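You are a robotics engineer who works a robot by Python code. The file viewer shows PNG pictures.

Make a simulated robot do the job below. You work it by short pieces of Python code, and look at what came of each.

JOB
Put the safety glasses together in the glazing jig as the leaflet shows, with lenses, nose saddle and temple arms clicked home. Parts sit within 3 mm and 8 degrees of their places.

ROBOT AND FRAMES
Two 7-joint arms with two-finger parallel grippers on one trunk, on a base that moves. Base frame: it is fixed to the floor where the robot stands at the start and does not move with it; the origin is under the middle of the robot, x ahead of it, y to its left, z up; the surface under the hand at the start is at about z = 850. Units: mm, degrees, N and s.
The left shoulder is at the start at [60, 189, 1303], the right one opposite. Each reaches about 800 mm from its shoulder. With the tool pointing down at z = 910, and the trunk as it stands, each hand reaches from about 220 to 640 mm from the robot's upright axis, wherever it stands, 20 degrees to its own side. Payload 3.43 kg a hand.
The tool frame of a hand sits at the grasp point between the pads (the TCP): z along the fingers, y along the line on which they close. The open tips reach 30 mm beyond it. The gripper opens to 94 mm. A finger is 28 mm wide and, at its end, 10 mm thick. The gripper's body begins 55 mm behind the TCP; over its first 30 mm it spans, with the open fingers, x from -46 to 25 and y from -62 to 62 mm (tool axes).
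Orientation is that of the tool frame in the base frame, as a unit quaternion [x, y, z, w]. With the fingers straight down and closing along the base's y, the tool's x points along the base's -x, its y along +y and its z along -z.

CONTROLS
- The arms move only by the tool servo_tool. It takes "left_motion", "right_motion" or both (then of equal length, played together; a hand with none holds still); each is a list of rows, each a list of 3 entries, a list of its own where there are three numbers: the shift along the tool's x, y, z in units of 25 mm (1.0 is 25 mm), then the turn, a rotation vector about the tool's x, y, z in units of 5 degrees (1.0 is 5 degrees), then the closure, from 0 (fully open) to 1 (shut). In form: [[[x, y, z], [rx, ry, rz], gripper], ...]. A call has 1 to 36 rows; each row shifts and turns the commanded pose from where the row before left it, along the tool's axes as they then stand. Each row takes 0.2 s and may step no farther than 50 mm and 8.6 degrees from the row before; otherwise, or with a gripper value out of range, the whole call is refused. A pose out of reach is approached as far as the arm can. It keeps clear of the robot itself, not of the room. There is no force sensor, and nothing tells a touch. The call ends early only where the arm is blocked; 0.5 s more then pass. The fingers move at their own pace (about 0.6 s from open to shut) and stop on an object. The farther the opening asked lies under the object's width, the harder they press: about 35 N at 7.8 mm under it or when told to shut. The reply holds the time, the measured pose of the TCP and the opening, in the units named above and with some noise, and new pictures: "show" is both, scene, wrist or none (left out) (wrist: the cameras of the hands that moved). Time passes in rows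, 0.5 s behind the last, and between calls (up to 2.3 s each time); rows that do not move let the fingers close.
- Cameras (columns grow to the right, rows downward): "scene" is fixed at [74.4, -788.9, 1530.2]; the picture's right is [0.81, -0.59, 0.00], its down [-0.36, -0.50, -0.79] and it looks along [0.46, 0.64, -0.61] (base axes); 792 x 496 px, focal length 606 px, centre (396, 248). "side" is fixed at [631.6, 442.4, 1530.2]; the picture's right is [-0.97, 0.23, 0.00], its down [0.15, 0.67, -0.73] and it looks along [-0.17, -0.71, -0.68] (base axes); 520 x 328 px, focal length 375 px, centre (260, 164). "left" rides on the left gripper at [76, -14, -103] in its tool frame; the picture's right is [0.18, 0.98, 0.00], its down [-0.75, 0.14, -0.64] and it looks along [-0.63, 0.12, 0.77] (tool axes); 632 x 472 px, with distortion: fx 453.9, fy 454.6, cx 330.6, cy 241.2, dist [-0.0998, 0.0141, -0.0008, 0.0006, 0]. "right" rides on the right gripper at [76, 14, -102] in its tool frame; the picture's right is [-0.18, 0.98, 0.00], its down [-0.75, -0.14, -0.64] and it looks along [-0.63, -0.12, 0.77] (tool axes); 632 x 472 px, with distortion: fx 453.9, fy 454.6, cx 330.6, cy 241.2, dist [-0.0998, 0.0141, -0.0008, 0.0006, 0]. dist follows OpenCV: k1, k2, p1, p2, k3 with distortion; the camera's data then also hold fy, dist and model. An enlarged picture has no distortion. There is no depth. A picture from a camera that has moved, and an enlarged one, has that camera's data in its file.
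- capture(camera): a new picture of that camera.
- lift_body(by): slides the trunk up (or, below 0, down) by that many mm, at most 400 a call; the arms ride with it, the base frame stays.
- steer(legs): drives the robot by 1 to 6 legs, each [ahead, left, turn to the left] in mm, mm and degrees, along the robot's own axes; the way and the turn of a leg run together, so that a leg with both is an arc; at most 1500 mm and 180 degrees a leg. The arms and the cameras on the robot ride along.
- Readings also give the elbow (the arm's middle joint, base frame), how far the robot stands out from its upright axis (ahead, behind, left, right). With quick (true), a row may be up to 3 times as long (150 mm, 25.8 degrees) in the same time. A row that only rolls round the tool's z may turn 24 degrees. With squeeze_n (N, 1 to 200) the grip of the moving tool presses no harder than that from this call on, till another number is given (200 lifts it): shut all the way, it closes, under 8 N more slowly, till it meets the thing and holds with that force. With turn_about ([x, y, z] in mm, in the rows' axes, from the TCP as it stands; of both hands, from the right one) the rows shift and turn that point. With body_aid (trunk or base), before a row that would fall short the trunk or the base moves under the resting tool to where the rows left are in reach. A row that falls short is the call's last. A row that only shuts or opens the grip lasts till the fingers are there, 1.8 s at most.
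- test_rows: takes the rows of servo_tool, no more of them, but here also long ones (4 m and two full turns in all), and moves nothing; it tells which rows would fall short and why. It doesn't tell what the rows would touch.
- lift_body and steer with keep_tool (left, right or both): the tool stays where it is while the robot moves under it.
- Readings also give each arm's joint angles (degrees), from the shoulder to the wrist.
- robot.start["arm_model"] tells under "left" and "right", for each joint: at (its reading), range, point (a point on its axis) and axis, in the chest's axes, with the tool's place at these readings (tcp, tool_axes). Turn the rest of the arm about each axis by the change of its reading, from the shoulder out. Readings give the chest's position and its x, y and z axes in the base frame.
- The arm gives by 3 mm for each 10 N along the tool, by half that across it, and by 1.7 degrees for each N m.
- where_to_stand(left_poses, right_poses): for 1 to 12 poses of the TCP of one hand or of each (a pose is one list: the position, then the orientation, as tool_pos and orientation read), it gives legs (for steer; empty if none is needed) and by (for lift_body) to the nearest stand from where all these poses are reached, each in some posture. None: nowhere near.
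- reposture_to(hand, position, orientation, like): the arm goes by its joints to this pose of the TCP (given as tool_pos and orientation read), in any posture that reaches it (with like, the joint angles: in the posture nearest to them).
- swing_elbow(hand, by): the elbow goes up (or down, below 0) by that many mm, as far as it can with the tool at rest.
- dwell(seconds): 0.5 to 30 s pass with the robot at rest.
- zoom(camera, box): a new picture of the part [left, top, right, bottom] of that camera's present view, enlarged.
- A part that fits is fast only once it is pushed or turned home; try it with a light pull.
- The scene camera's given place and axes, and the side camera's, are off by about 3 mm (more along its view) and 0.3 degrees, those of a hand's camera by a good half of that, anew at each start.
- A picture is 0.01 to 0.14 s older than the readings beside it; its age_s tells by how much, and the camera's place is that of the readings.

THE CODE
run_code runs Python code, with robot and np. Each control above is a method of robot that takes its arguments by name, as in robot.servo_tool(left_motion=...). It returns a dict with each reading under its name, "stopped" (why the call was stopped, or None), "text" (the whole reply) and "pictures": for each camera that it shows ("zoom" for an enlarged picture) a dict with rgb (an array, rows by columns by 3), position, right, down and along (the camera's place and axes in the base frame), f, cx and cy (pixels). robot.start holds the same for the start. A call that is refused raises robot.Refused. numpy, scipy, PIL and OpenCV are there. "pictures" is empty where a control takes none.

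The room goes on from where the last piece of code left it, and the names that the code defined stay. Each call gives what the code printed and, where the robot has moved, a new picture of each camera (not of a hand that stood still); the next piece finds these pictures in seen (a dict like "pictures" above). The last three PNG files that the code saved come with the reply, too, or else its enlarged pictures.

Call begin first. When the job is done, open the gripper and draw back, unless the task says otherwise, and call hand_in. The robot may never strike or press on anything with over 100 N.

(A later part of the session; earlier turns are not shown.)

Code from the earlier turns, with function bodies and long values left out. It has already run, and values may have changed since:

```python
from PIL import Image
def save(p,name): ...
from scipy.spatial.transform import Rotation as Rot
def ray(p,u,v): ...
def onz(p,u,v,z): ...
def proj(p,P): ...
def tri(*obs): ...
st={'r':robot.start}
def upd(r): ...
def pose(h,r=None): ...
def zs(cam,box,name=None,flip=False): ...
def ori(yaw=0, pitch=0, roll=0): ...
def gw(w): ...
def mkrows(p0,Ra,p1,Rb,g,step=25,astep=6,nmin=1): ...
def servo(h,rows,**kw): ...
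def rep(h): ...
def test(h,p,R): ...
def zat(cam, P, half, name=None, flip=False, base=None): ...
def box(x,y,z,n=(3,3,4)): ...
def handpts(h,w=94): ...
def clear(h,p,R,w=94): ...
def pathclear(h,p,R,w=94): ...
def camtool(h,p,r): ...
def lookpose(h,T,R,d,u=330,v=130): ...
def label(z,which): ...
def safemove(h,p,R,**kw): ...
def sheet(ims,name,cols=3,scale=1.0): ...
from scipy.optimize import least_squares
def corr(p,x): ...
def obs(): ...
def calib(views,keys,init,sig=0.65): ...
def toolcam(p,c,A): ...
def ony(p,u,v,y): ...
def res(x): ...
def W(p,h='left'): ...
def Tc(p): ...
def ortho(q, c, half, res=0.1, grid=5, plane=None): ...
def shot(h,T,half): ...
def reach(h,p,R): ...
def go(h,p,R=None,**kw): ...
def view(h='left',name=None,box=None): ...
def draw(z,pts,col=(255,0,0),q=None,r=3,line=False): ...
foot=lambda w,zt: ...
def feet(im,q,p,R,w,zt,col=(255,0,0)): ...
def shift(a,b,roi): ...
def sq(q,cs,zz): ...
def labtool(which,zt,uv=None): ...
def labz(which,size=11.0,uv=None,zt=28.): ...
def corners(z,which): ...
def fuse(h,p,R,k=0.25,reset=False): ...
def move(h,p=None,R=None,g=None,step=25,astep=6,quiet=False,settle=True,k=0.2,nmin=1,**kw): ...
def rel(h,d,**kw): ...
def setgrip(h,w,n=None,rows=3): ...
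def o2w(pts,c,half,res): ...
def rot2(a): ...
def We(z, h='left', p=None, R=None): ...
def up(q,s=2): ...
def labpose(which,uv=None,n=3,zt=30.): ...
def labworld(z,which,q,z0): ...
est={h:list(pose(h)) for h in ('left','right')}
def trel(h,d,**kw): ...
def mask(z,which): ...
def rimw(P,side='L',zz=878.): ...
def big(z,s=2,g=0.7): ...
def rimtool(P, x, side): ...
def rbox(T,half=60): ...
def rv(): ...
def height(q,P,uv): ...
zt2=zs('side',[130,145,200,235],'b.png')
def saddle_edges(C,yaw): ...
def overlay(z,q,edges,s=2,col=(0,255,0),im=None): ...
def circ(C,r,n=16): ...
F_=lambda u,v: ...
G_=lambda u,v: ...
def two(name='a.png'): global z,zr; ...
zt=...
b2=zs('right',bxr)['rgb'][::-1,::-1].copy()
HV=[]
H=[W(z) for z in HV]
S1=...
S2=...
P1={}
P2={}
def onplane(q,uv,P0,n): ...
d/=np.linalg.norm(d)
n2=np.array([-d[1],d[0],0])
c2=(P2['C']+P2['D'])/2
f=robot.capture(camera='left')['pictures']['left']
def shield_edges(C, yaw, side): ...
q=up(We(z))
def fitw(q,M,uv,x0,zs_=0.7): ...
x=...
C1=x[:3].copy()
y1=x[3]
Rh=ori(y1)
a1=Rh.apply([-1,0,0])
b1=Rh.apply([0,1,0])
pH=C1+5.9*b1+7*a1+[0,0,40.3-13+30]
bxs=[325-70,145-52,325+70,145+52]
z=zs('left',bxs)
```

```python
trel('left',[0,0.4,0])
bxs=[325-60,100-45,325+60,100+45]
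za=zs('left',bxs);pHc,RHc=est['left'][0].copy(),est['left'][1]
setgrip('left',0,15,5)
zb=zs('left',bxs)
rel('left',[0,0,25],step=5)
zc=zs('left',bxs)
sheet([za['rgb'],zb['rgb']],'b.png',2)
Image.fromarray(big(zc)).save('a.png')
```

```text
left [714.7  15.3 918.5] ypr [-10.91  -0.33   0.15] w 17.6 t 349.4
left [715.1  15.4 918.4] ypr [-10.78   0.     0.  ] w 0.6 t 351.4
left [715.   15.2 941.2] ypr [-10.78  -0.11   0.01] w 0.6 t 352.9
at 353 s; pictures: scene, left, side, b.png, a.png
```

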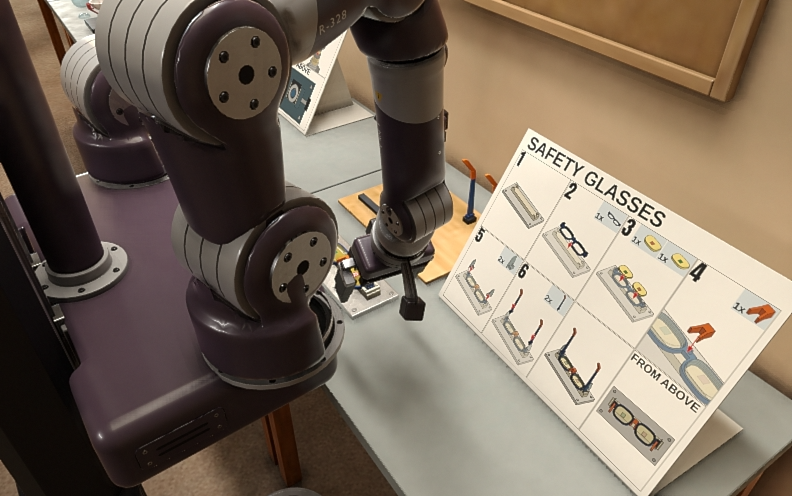

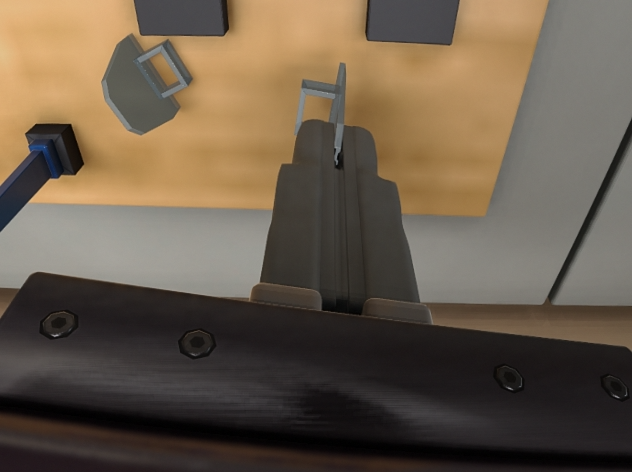

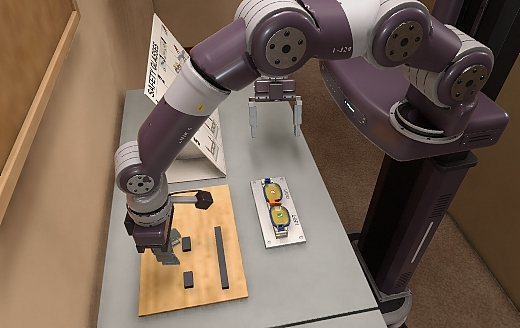

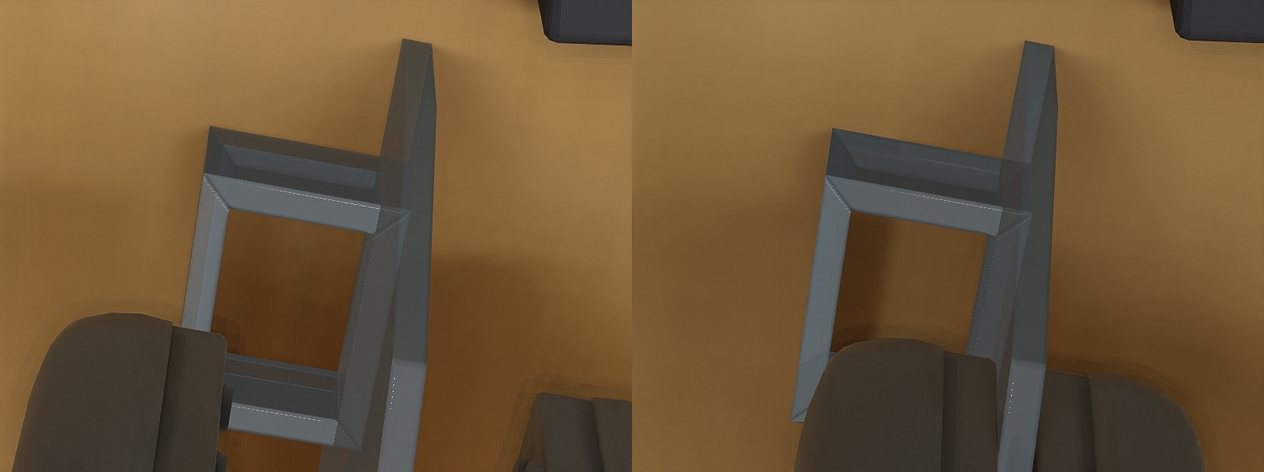

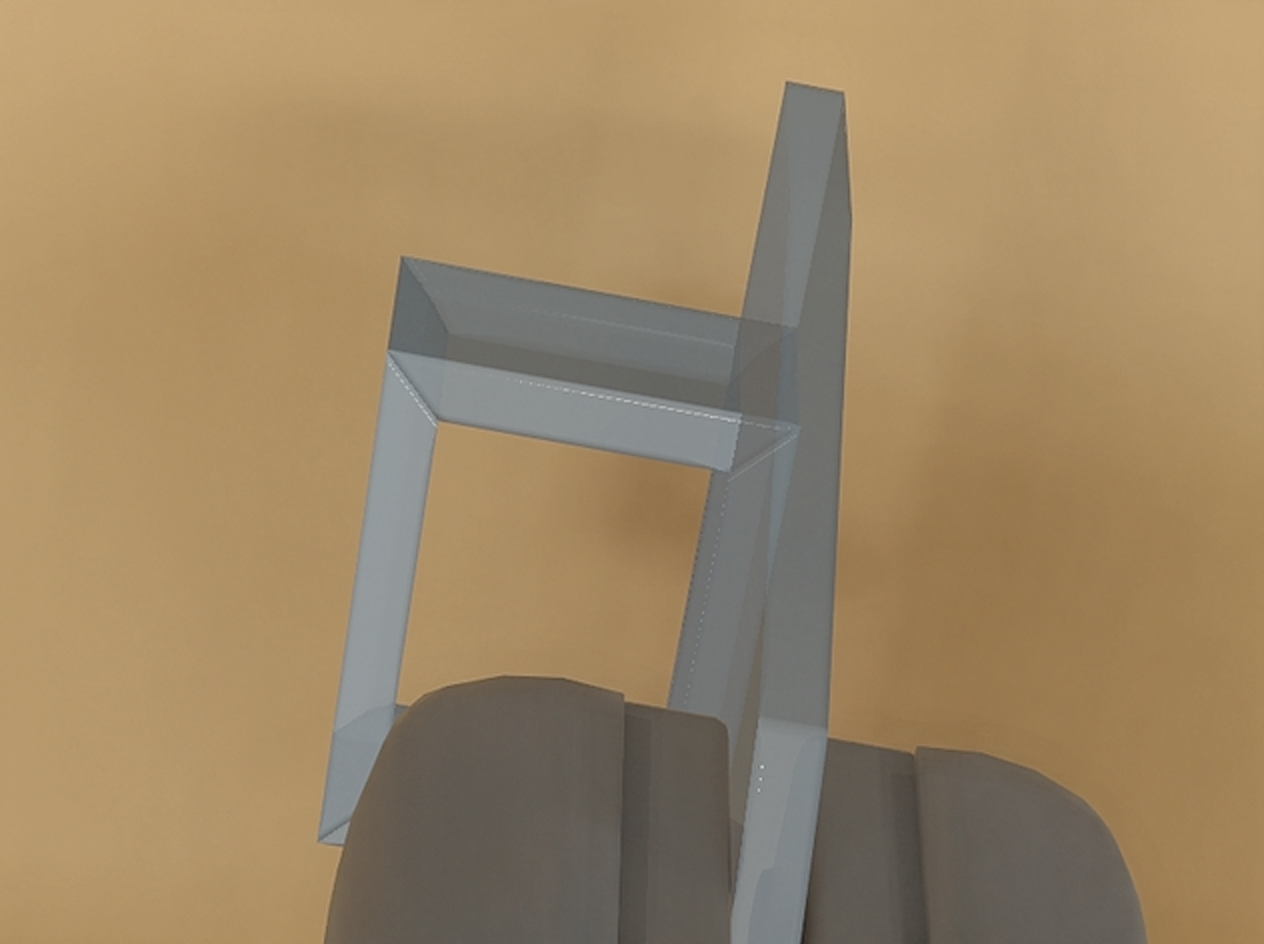

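```python
q=up(We(zc,p=pHc,R=RHc))
x=fitw(q,[(-8.95,-6.8,8),(8.95,-6.8,8),(-8.95,6.8,8),(-8.95,-6.8,0),(-17,5,0),(-17,6.9,0)],[(389,350),(318,840),(800,428),(402,256),(787,81),(844,92)],np.r_[C1,y1],0.3)
hT=RHc.inv().apply(x[:3]-pHc);print('collar bottom centre in tool',hT,x[3]-y1)
SKL=np.array([475.0,-24.3,887.]);SKR=np.array([468.6,-166.6,887.])
Rh=ori(-2.3);pK=SKL-Rh.apply(hT);print(pK)
go('left',[690,15,975],RHc,step=15)
go('left',[540,-10,975],Rh,step=25)
print(reach('left',pK+[0,0,14],Rh),reach('left',pK+[0,0,-10],Rh))
go('left',pK+[0,0,25],Rh,step=15)
go('left',pK+[0,0,7],Rh,step=6);print(st['r']['left_joint angles'])
def post_edges(C,yaw):
    Rz=Rot.from_euler('z',yaw,degrees=True);rect=lambda a,b,z:[[-a,-b,z],[-a,b,z],[a,b,z],[a,-b,z]]
    return [Rz.apply(np.array(l,float))+C for l in (rect(6.65,4.5,0),)]
bxl=[325-60,90-45,325+60,90+45];bxr=rbox([475,-24,893],53)
z=zs('left',bxl);zr=zs('right',bxr)
sheet([overlay(z,We(z),post_edges(SKL,-2.3),1.5),big({'rgb':zr['rgb'][::-1,::-1]},1.5)],'a.png',2)
```

```text
[707.746  10.743 861.605 -10.353] [ 0.6 -1.5  0.7  0.1 -1.8 -4.5  0.1  1.2  0.5  2.4 -0.1  2.1  2.8]
collar bottom centre in tool [ 7.18  -6.039 56.45 ] 0.4317560381208416
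[482.416 -18.554 943.45 ]
left [689.8  14.9 974.2] ypr [-10.78  -0.11   0.01] w 0.6 t 354.0
left [539.5  -8.  974.9] ypr [-2.52 -0.23  0.01] w 0.6 t 355.9
(True, 'every row is in reach') (True, 'every row is in reach')
left [482.3 -18.7 968.2] ypr [-2.52 -0.23  0.01] w 0.6 t 357.2
left [481.  -18.  950.1] ypr [-2.52 -0.11  0.  ] w 0.6 t 358.1
[0.8, 18.1, 41.9, 113.6, 0.1, 6.3, -3.6]
at 358 s; pictures: scene, left, side, a.png
```

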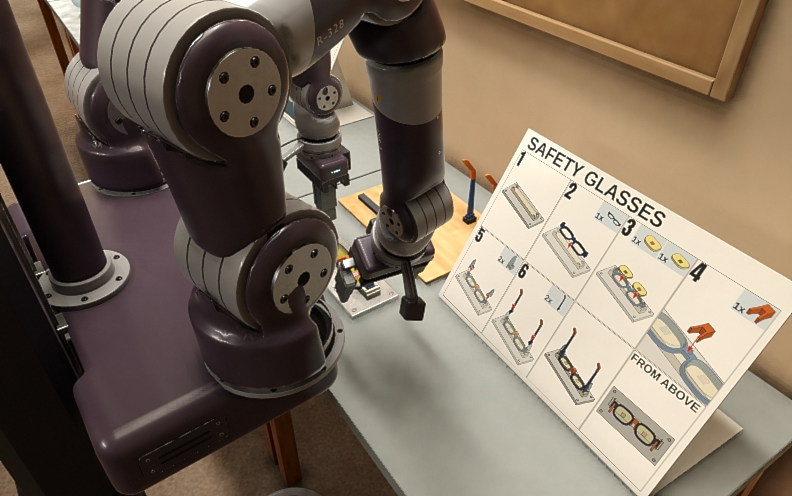

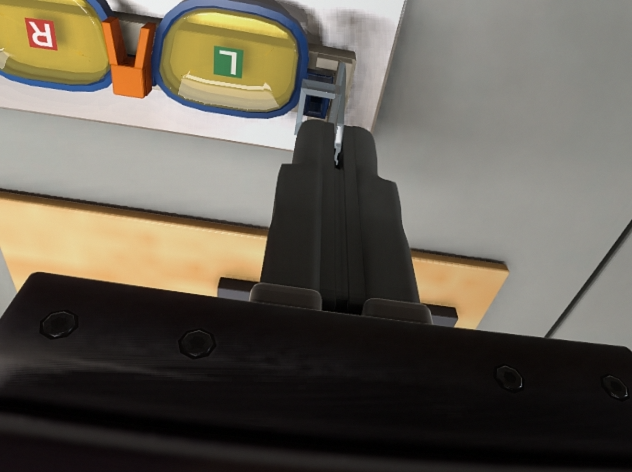

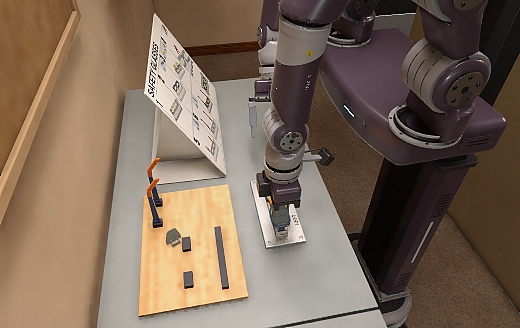

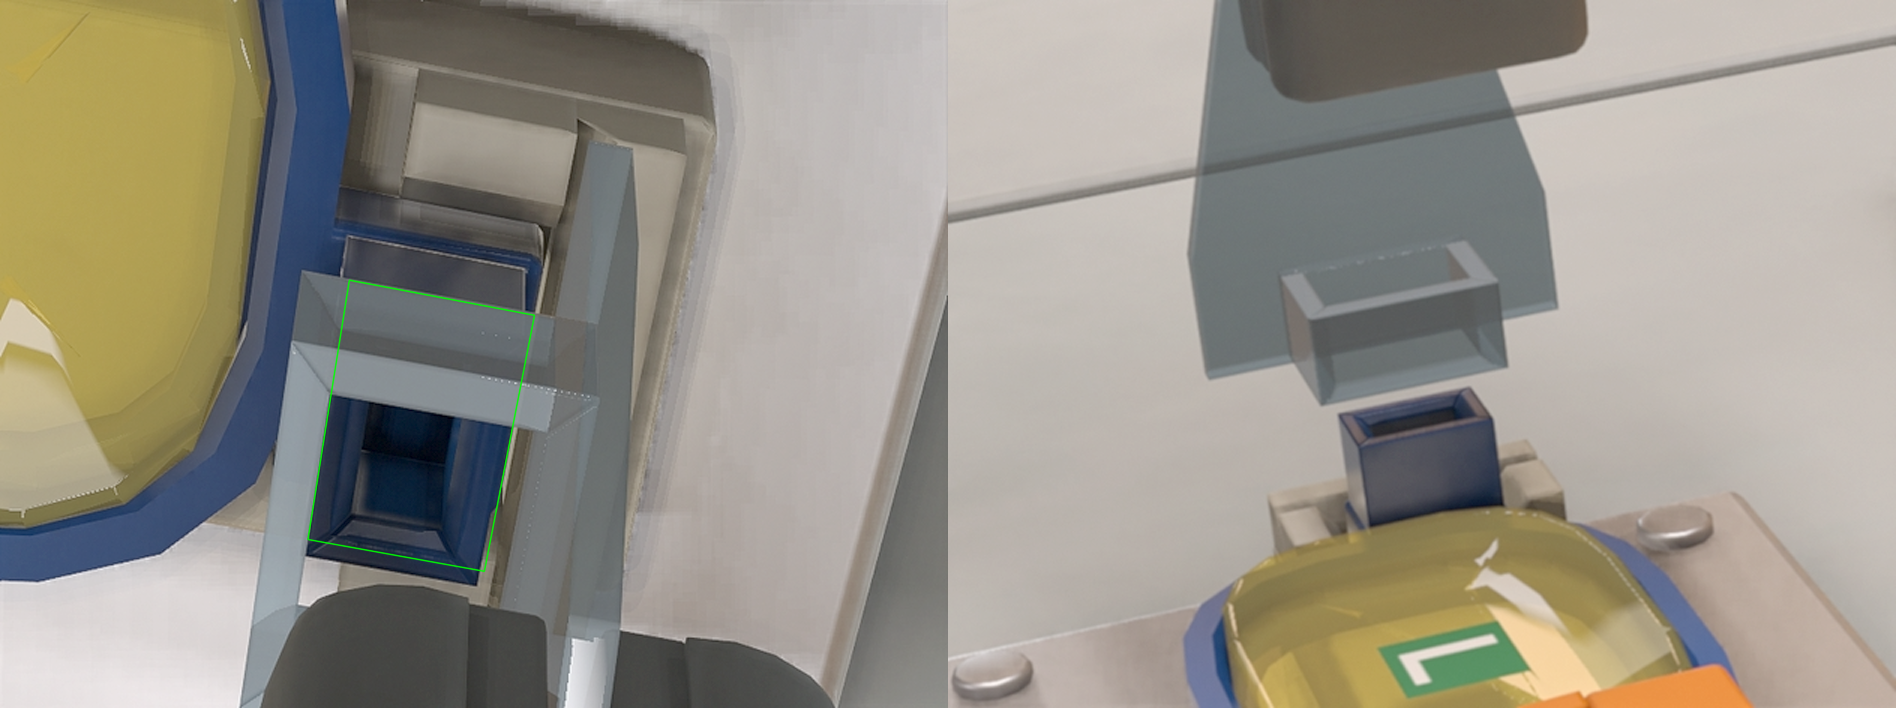

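```python
ql=up(We(z),1.5);qr=up(W(zr,'right'),1.5)
def jointfit(M,obsl,obsr,x0,freeyaw=True):
    def f(x):
        P=Rot.from_euler('z',x[3],degrees=True).apply(np.array(M,float))+x[:3]
        o=[(proj(ql,P[i])[0]-uv)/1.0 for i,uv in obsl]+[(proj(qr,P[i])[0]-G_(*uv))/0.7 for i,uv in obsr]
        return np.r_[np.ravel(o),(x[3]-x0[3])/(3 if freeyaw else 0.01)]
    s=least_squares(f,x0);print(s.x,np.round(s.fun,1));return s.x
PM=[(-6.65,-4.5,0),(6.65,-4.5,0),(-6.65,4.5,0),(6.65,4.5,0)]
xp=jointfit(PM,[(1,(305,555)),(3,(477,585))],[(0,(414,446)),(1,(546,420)),(2,(392,413)),(3,(523,387))],np.r_[SKL,-2.3],False)
CM=[(-8.95,-6.8,0),(-8.95,-6.8,8),(8.95,-6.8,0),(8.95,-6.8,8),(-8.95,6.8,8)]
xc=jointfit(CM,[(0,(302,269)),(1,(293,342)),(4,(599,399))],[(0,(374,405)),(1,(364,320)),(2,(560,367)),(3,(551,282))],np.r_[SKL+[0,0,7],-2.3],False)
print(xp-xc, est['left'][0]+est['left'][1].apply(hT))
print(onz(ql,305,555,887),onz(ql,477,585,887),onz(ql,347,236,877.5),onz(ql,527,270,877.5))
```

```text
[474.489 -24.385 887.368  -2.299] [  1.5 -22.7   6.6 -20.7  -7.5   6.3 -16.9  10.1  -9.2   7.1 -16.1   9.7
   0.1]
[474.083 -24.141 893.401  -2.31 ] [  5.2 -15.4   5.3 -21.9   2.9 -21.8 -18.7  14.2 -16.8   8.7 -22.4  14.8
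 -21.4   8.4  -1. ]
[ 0.406 -0.244 -6.033  0.01 ] [474.735 -24.184 893.927]
[482.33  -29.093 887.   ] [482.633 -20.307 887.   ] [469.573 -28.841 877.5  ] [469.92  -19.671 877.5  ]
at 358 s; pictures: none, as the robot has not moved
```

```python
rel('left',[0.7,-0.35,-3],step=3);ims=two();refL=z['rgb'];refR=zr['rgb'][::-1,::-1].copy()
for i,d in enumerate((-3,-3,-3)):
    rel('left',[0,0,d]);im=two();R_=zr['rgb'][::-1,::-1].copy()
    print('  z',est['left'][0][2],'slip',shift(refL,z['rgb'],(370,80,440,200)),'plate',shift(refR,R_,(370,130,420,240)),'label',shift(refR,R_,(280,410,390,465)))
    if i==2: ims+=im
sheet(ims,'a.png',2,0.8)
```

```text
left [482.3 -20.3 947.3] ypr [-2.52 -0.23  0.01] w 0.6 t 358.8
left [483.3 -19.8 943.2] ypr [-2.52 -0.23  0.01] w 0.6 t 359.3
  z 944.3803219038767 slip [-3.92  8.74  0.8 ] plate [ 2.84 14.8   1.  ] label [ 0.69 -0.08  1.  ]
left [483.6 -19.5 940. ] ypr [-2.52 -0.23  0.01] w 0.6 t 360.0
  z 941.3803219038767 slip [-0.1  22.13  0.81] plate [ 6.35 36.72  1.  ] label [ 1.35 -1.53  0.99]
left [482.3 -18.6 938.6] ypr [-2.52 -0.11  0.  ] w 0.6 t 360.5
  z 938.3803219038767 slip [-1.38 43.09  0.71] plate [ 5.97 53.08  1.  ] label [ 2.78 -1.61  0.97]
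at 361 s; pictures: scene, left, side, a.png
```

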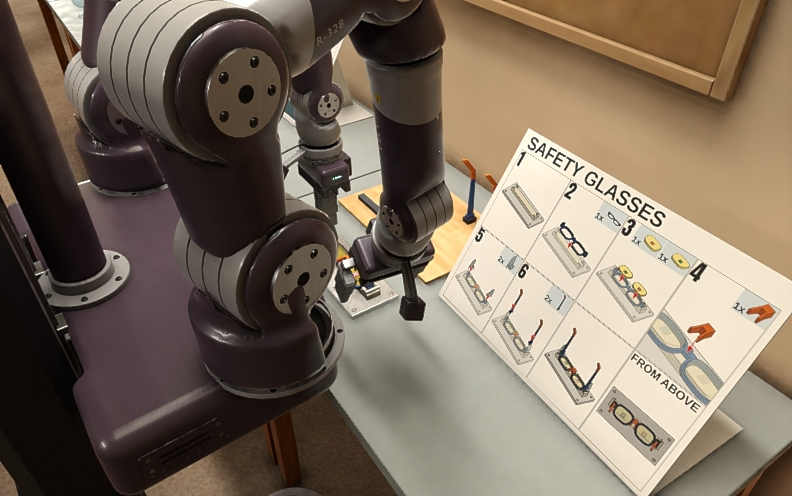

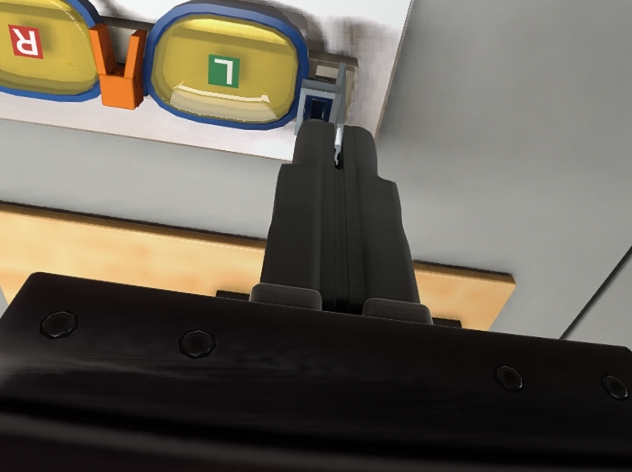

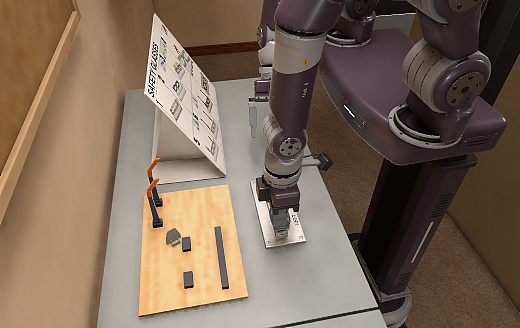

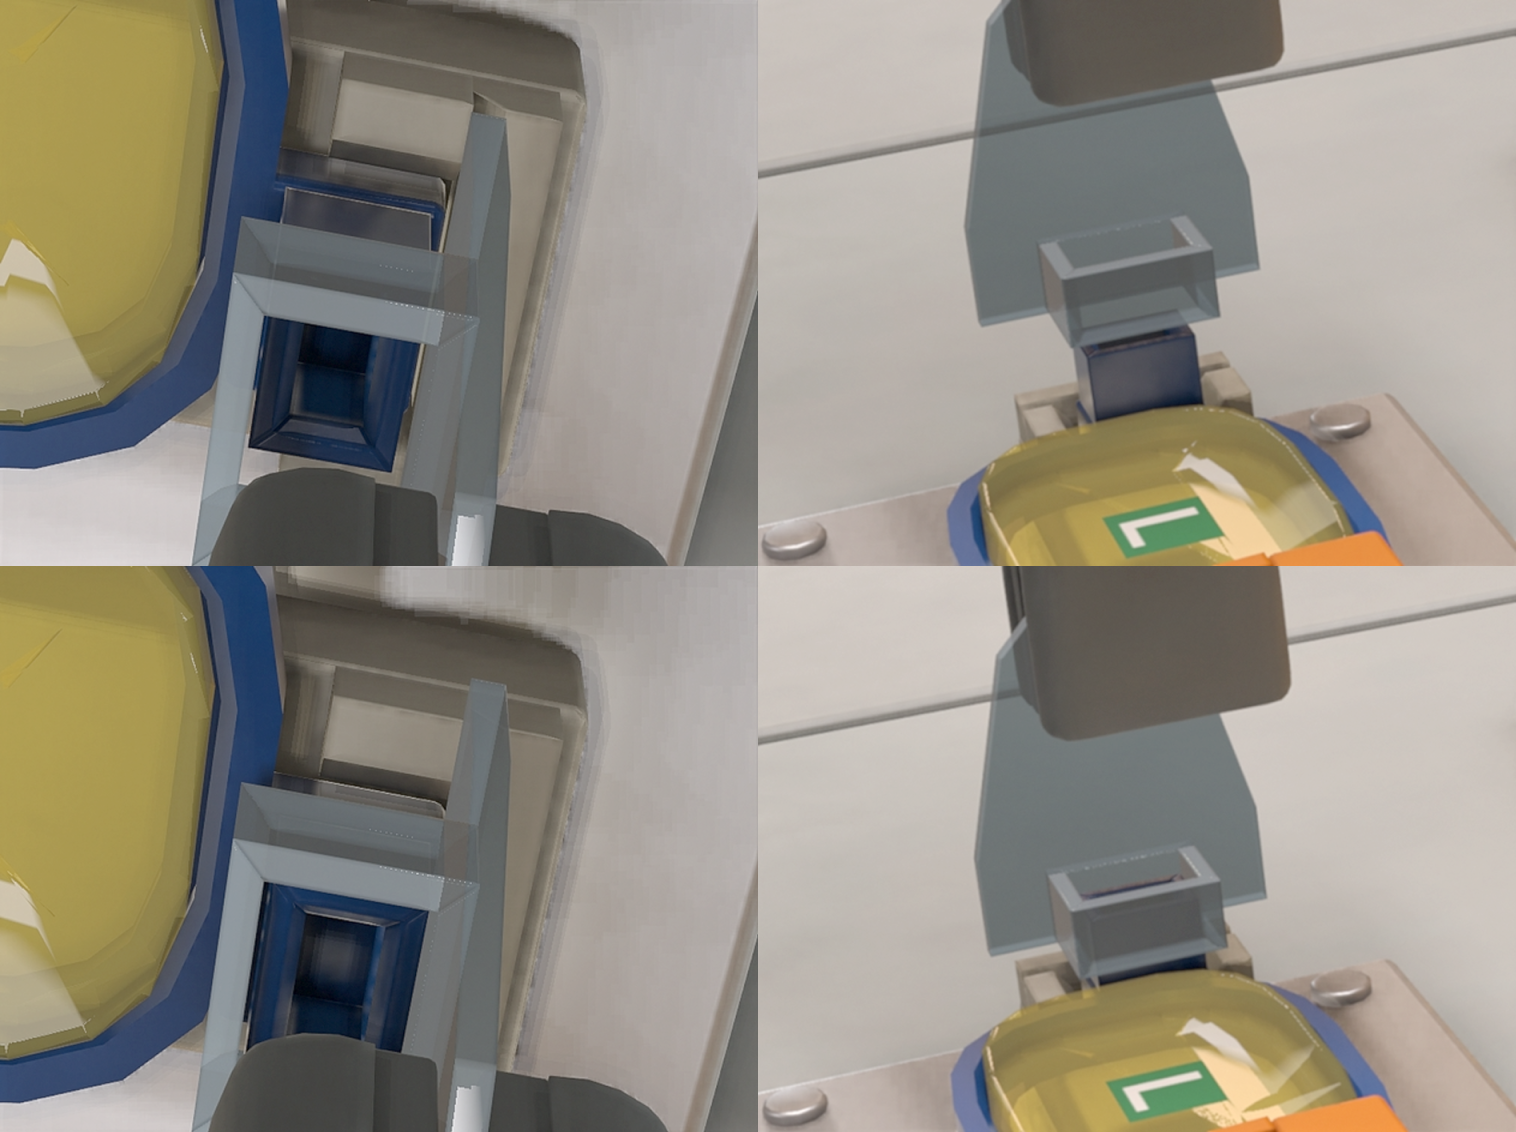

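```python
last=53
for i,d in enumerate((-2,-1.5,-1.2,-1.2,-1.2)):
    rel('left',[0,0,d]);im=two();R_=zr['rgb'][::-1,::-1].copy()
    s_=shift(refR,R_,(370,130,420,240));l_=shift(refR,R_,(280,410,390,465));print('  z',est['left'][0][2],'plate',s_,'label',l_)
    if s_[1]-l_[1]-last<2.0 and i>0: break
    last=s_[1]-l_[1]
sheet(im,'a.png',2)
```

```text
left [483.1 -18.5 936.1] ypr [-2.52 -0.11  0.  ] w 0.6 t 361.6
  z 936.3803219038767 plate [12.64 67.18  0.99] label [ 3.9  -2.85  0.96]
left [483.2 -17.4 934.7] ypr [-2.52  0.    0.  ] w 0.6 t 362.2
  z 934.8803219038767 plate [14.17 69.74  0.99] label [ 5.41 -1.83  0.96]
at 362 s; pictures: scene, side, a.png
```

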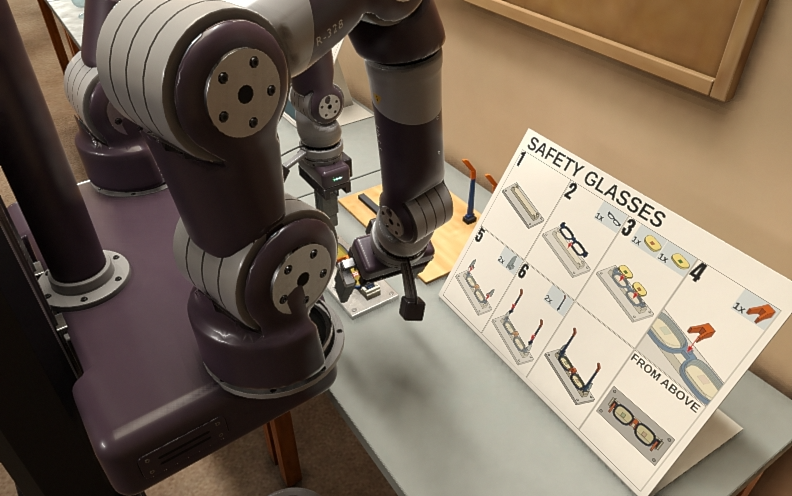

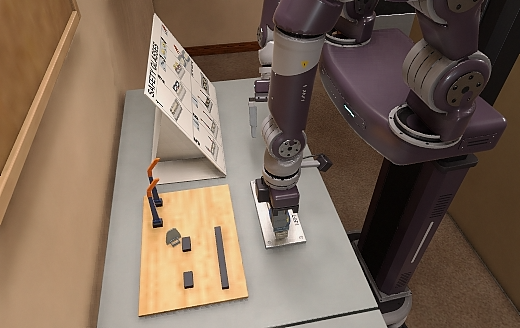

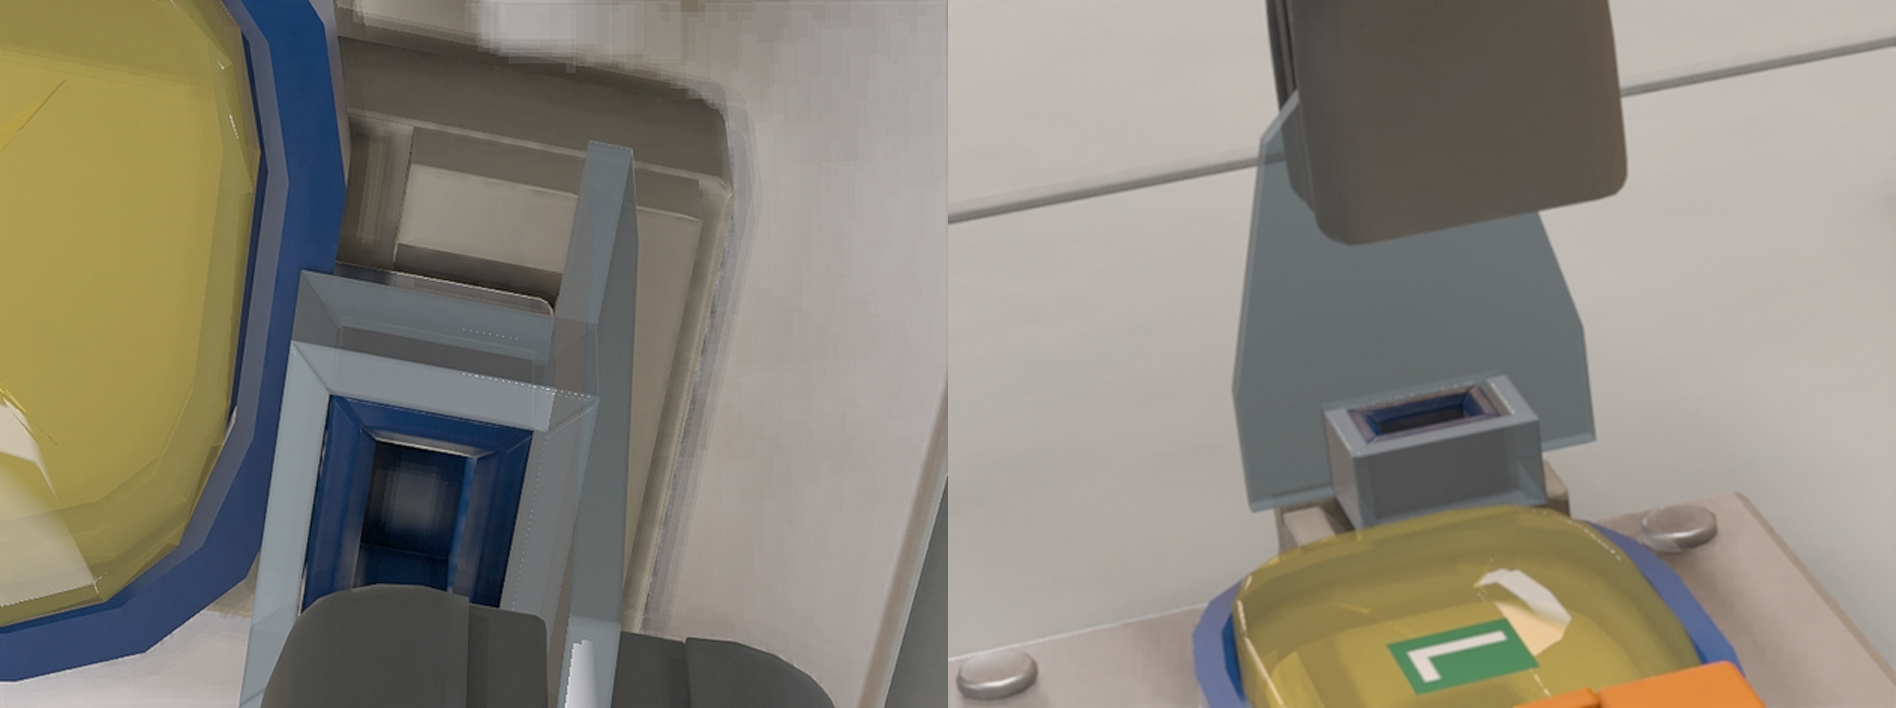

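```python
for i,d in enumerate((-1.5,-1.5)):
    rel('left',[0,0,d]);im=two();R_=zr['rgb'][::-1,::-1].copy()
    s_=shift(refR,R_,(370,130,420,240));l_=shift(refR,R_,(280,410,390,465));print('  z',est['left'][0][2],'plate',s_,'label',l_)
ims=im
rel('left',[0,0,2.8])
setgrip('left',14,None,4)
im=two();R_=zr['rgb'][::-1,::-1].copy();print('plate',shift(refR,R_,(370,130,420,240)),shift(refR,R_,(280,410,390,465)))
sheet(ims+im,'a.png',2,0.8)
```

```text
left [483.1 -17.4 934.4] ypr [-2.52 -0.11  0.  ] w 0.6 t 362.7
  z 933.3803219038767 plate [16.84 73.26  0.99] label [ 8.16 -0.93  0.96]
left [483.1 -17.2 934.3] ypr [-2.52 -0.12 -0.11] w 0.6 t 363.2
  z 931.8803219038767 plate [15.26 72.36  0.99] label [ 6.5  -2.76  0.95]
left [483.1 -17.  934.4] ypr [-2.52 -0.   -0.11] w 0.6 t 363.7
left [485.5 -17.8 934.3] ypr [-2.52 -0.   -0.11] w 13.6 t 364.9
plate [10.21 72.35  0.98] [ 2.08 -1.12  0.86]
at 365 s; pictures: scene, left, side, a.png
```

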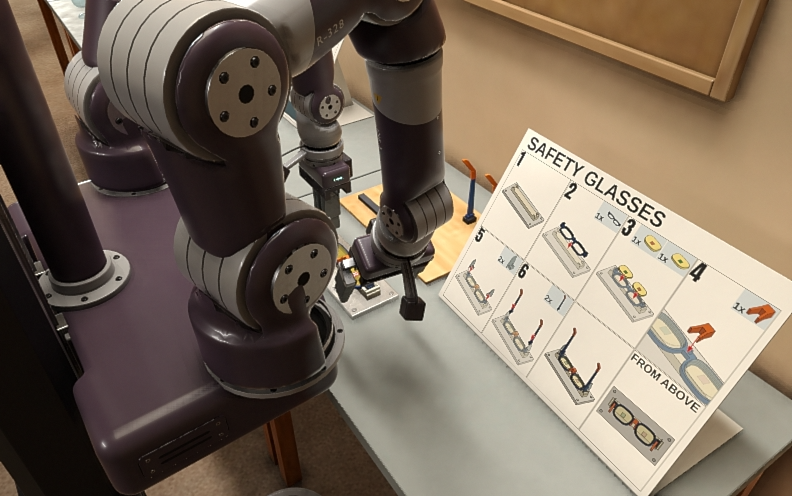

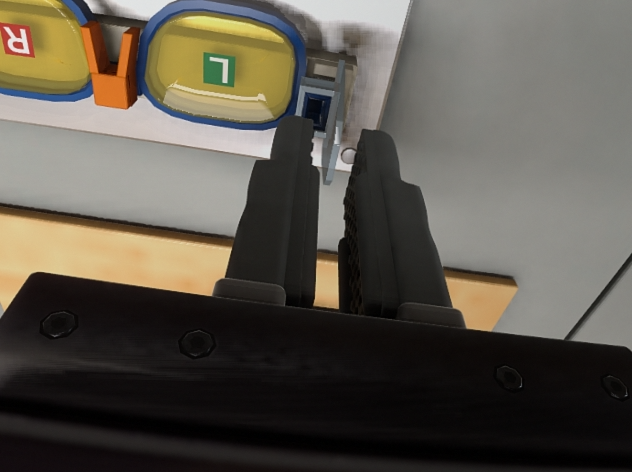

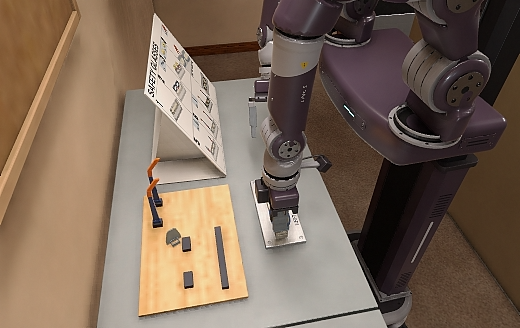

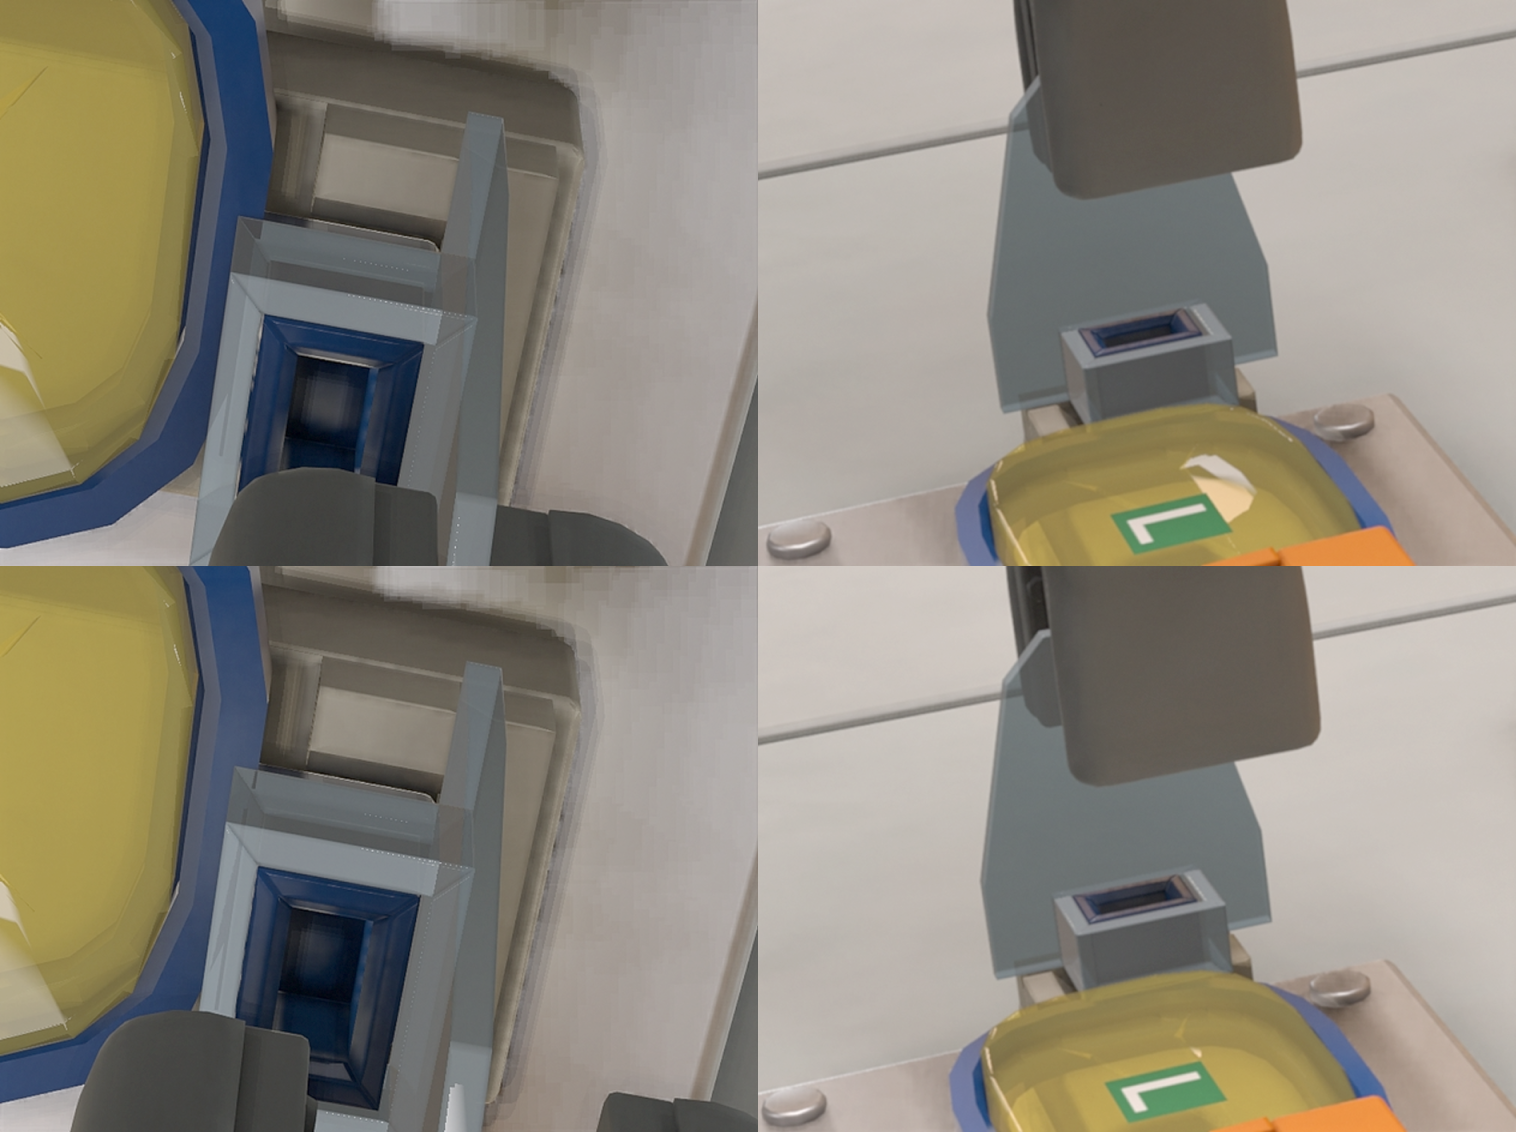

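```python
rel('left',[0,0,35],step=7)
bias=np.array([2.7,-0.3,2.3])
for nm,a,b in [('tip',(302,84),(239,125)),('bend near',(347,146),(212,170)),('bend far',(372,141),(193,168)),('orange bottom near',(349,190),(213,189)),('boot top near',(326,400),(245,272)),('stand top near',(331,424),(252,272))]:
    X,e=tri((zt,*a),(zt2,*b));print(nm,X-bias,e)
def seg(a,b,n=20): return np.linspace(a,b,n)
TP=[np.vstack([seg([735,y_,870],[735,y_,984],30),seg([735,y_,984],[711,y_+0.8,1001])]) for y_ in (-110.3,-170.5)]
def handboxes(w):
    return [((-14,14),(w/2,w/2+15),(-55,30)),((-14,14),(-w/2-15,-w/2),(-55,30)),((-24,25),(-48,48),(-75,-55)),((-27,27),(-45,45),(-135,-75)),((-47,-20),(-25,25),(-135,-60)),((-46,46),(-46,46),(-260,-130)),((30,105),(-40,12),(-135,-80))]
def tclear(p,R,w,P):
    Q=R.inv().apply(P-p);out=[]
    for b in handboxes(w):
        lo=np.array([b[i][0] for i in range(3)]);hi=np.array([b[i][1] for i in range(3)])
        out.append(np.linalg.norm(np.maximum(np.maximum(lo-Q,Q-hi),0),axis=1).min()-5)
    return np.round(out,1)
C2=np.array([700.2,-51.9,860.]);y2=23.9;a2=ori(y2).apply([-1,0,0]);b2=ori(y2).apply([0,1,0])
for pi in (-10,-15,-20,-25):
    R=ori(y2,pi);tipc=C2-5.9*b2-2*a2+[0,0,40.3-14];p=tipc-R.apply([0,0,30])
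    print(pi,p,tclear(p,R,16,TP[0]),tclear(p+[0,0,12],R,2,TP[0]),reach('left',p,R)[0])
```

```text
left [484.1 -19.7 969.9] ypr [-2.52 -0.   -0.11] w 13.6 t 366.6
Traceback (most recent call last):
  File "code101", line 5, in <module>
    X,e=tri((zt,*a),(zt2,*b));print(nm,X-bias,e)
        ~~~^^^^^^^^^^^^^^^^^^
  File "code4", line 27, in tri
    o,d=ray(p,u,v);M=np.eye(3)-np.outer(d,d);A+=M;b+=M@o;L.append((o,M))
        ~~~^^^^^^^
  File "code4", line 6, in ray
    f=p['f']
      ~^^^^^
TypeError: 'int' object is not subscriptable
at 367 s; pictures: scene, left, side
```

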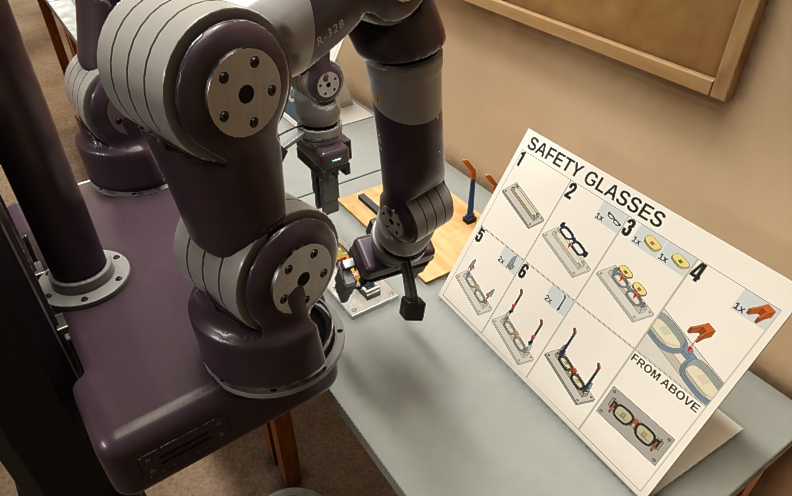

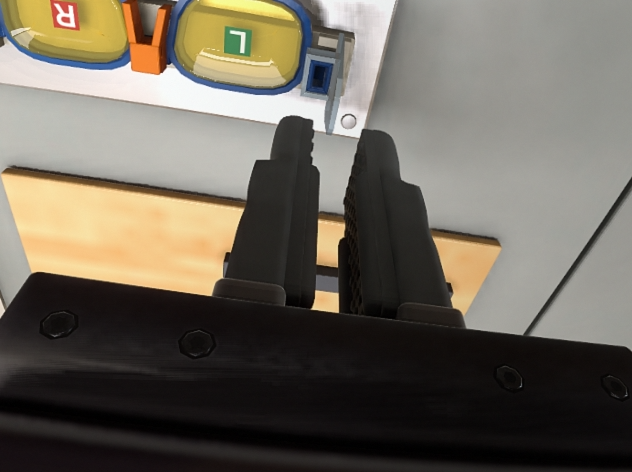

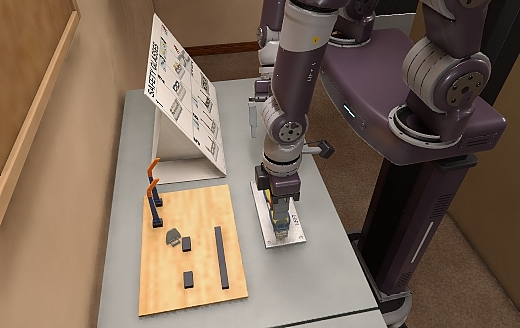

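```python
zT1=zs('scene',[440,145,520,235]);zT2=zs('side',[130,145,200,235])
bias=np.array([2.7,-0.3,2.3])
for nm,a,b in [('tip',(302,84),(239,125)),('bend near',(347,146),(212,170)),('bend far',(372,141),(193,168)),('orange bottom near',(349,190),(213,189)),('stand top near',(331,424),(252,272))]:
    X,e=tri((zT1,*a),(zT2,*b));print(nm,X-bias,e)
def seg(a,b,n=20): return np.linspace(a,b,n)
TP=[np.vstack([seg([735,y_,870],[735,y_,984],30),seg([735,y_,984],[711,y_+0.8,1001])]) for y_ in (-110.3,-170.5)]
def handboxes(w):
    return [((-14,14),(w/2,w/2+15),(-55,30)),((-14,14),(-w/2-15,-w/2),(-55,30)),((-24,25),(-48,48),(-75,-55)),((-27,27),(-45,45),(-135,-75)),((-47,-20),(-25,25),(-135,-60)),((-46,46),(-46,46),(-260,-130)),((30,105),(-40,12),(-135,-80))]
def tclear(p,R,w,P):
    Q=R.inv().apply(P-p);out=[]
    for b in handboxes(w):
        lo=np.array([b[i][0] for i in range(3)]);hi=np.array([b[i][1] for i in range(3)])
        out.append(np.linalg.norm(np.maximum(np.maximum(lo-Q,Q-hi),0),axis=1).min()-5)
    return np.round(out,1)
C2=np.array([700.2,-51.9,860.]);y2=23.9;a2=ori(y2).apply([-1,0,0]);b2=ori(y2).apply([0,1,0])
for pi in (-10,-15,-20,-25):
    R=ori(y2,pi);tipc=C2-5.9*b2-2*a2+[0,0,40.3-14];p=tipc-R.apply([0,0,30])
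    print(pi,p,tclear(p,R,16,TP[0]),tclear(p+[0,0,12],R,2,TP[0]),reach('left',p,R)[0])
sheet([zT1['rgb'],zT2['rgb']],'a.png',2)
```

```text
tip [ 706.749 -108.56  1000.371] [2.13, 2.13]
bend near [ 727.633 -108.648  970.094] [2.95, 2.95]
bend far [ 736.989 -111.394  970.527] [2.05, 2.05]
orange bottom near [ 729.85  -109.629  953.508] [2.48, 2.48]
stand top near [ 723.132 -117.66   867.281] [2.61, 2.61]
-10 [695.999 -60.215 915.844] [61.3 33.6  2.3  1.1 23.5 40.3 35.2] [50.2 34.5 -1.9  1.4 24.4 52.1 33.8] True
-15 [693.663 -61.25  915.278] [60.9 33.6  1.6  1.1 21.2 41.5 44.9] [49.9 34.1 -1.9  1.8 21.5 53.1 42.5] True
-20 [691.381 -62.261 914.491] [61.5 33.6  3.4  1.3 21.1 43.6 54.5] [50.3 34.7 -1.8  2.7 21.1 54.8 51.3] True
-25 [689.17  -63.241 913.489] [63.1 33.6  9.9  7.7 21.1 46.5 64. ] [52.  37.   4.5  6.1 21.1 57.3 60.1] True
at 367 s; pictures: scene, side, a.png
```

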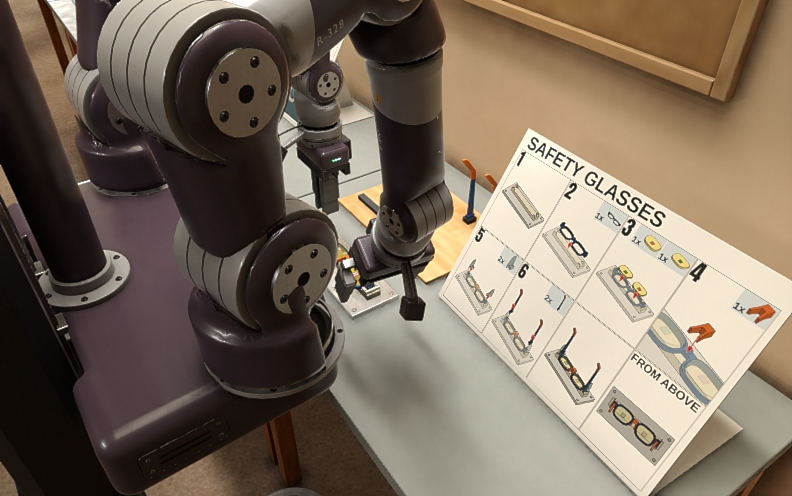

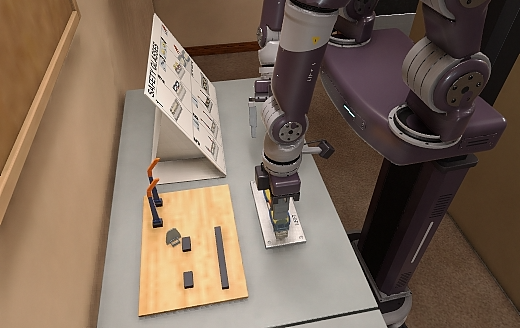

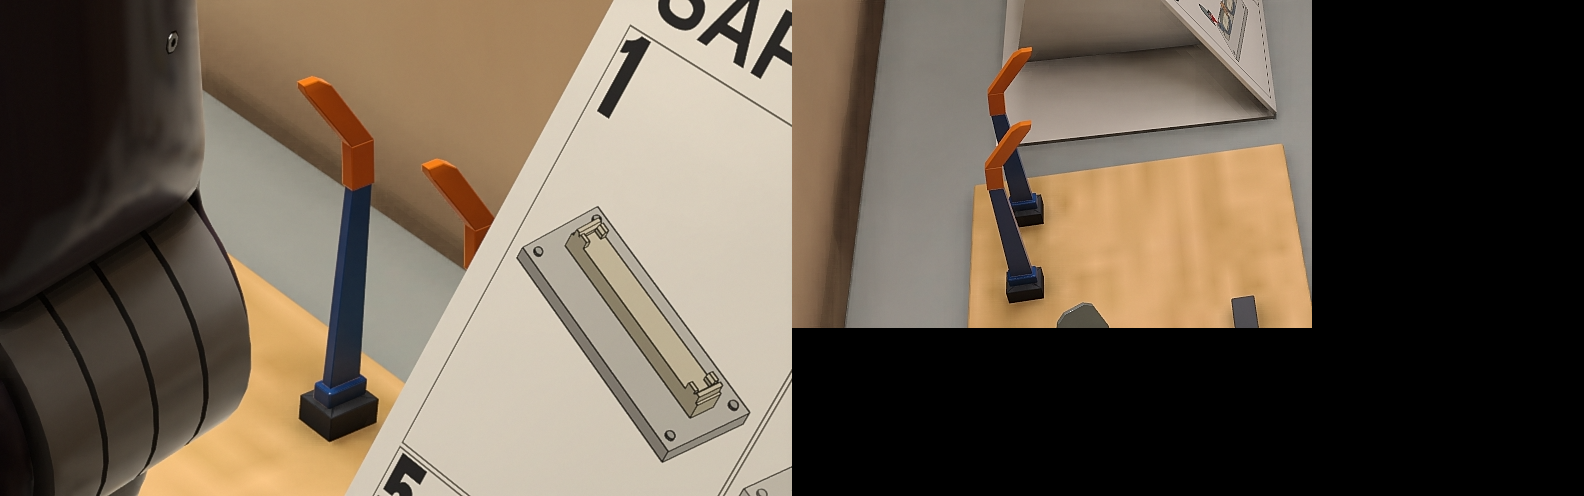

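```python
TP=[np.vstack([seg([734.5,y_,870],[732.5,y_,971],30),seg([732.5,y_,971],[709,y_+1.2,999])]) for y_ in (-110.3,-170.5)]
go('left',[580,-50,975],ori(10,-5),g=gw(16))
for pi in (-30,-35,-40,-45):
    R=ori(y2,pi);tipc=C2-5.9*b2+1*a2+[0,0,40.3-13];p=tipc-R.apply([0,0,30])
    print(pi,p,tclear(p,R,16,TP[0]),tclear(p+[0,0,12],R,2,TP[0]),reach('left',p-60*R.apply([0,0,1]),R),reach('left',p,R)[0])
```

```text
left [579.9 -49.5 976.3] ypr [ 9.88 -4.83 -0.07] w 15.7 t 368.2
-30 [689.791 -62.966 913.281] [62.3 33.1 13.  10.7 20.  50.3 67.8] [51.3 36.5  7.   9.7 20.  60.7 63.4] (True, 'every row is in reach') True
-35 [687.773 -63.86  911.875] [64.1 33.1 21.9 19.7 20.3 54.6 77. ] [54.4 40.  15.1 17.6 20.  64.2 72. ] (True, 'every row is in reach') True
-40 [685.874 -64.702 910.281] [64.1 33.1 30.2 29.1 22.9 60.6 86.1] [57.  40.  22.7 26.1 20.6 68.6 80.6] (True, 'every row is in reach') True
-45 [684.11  -65.483 908.513] [64.1 33.1 37.7 38.4 27.4 68.  95. ] [57.  40.  30.3 34.9 23.9 74.3 88.9] (True, 'every row is in reach') True
at 368 s; pictures: scene, left, side
```

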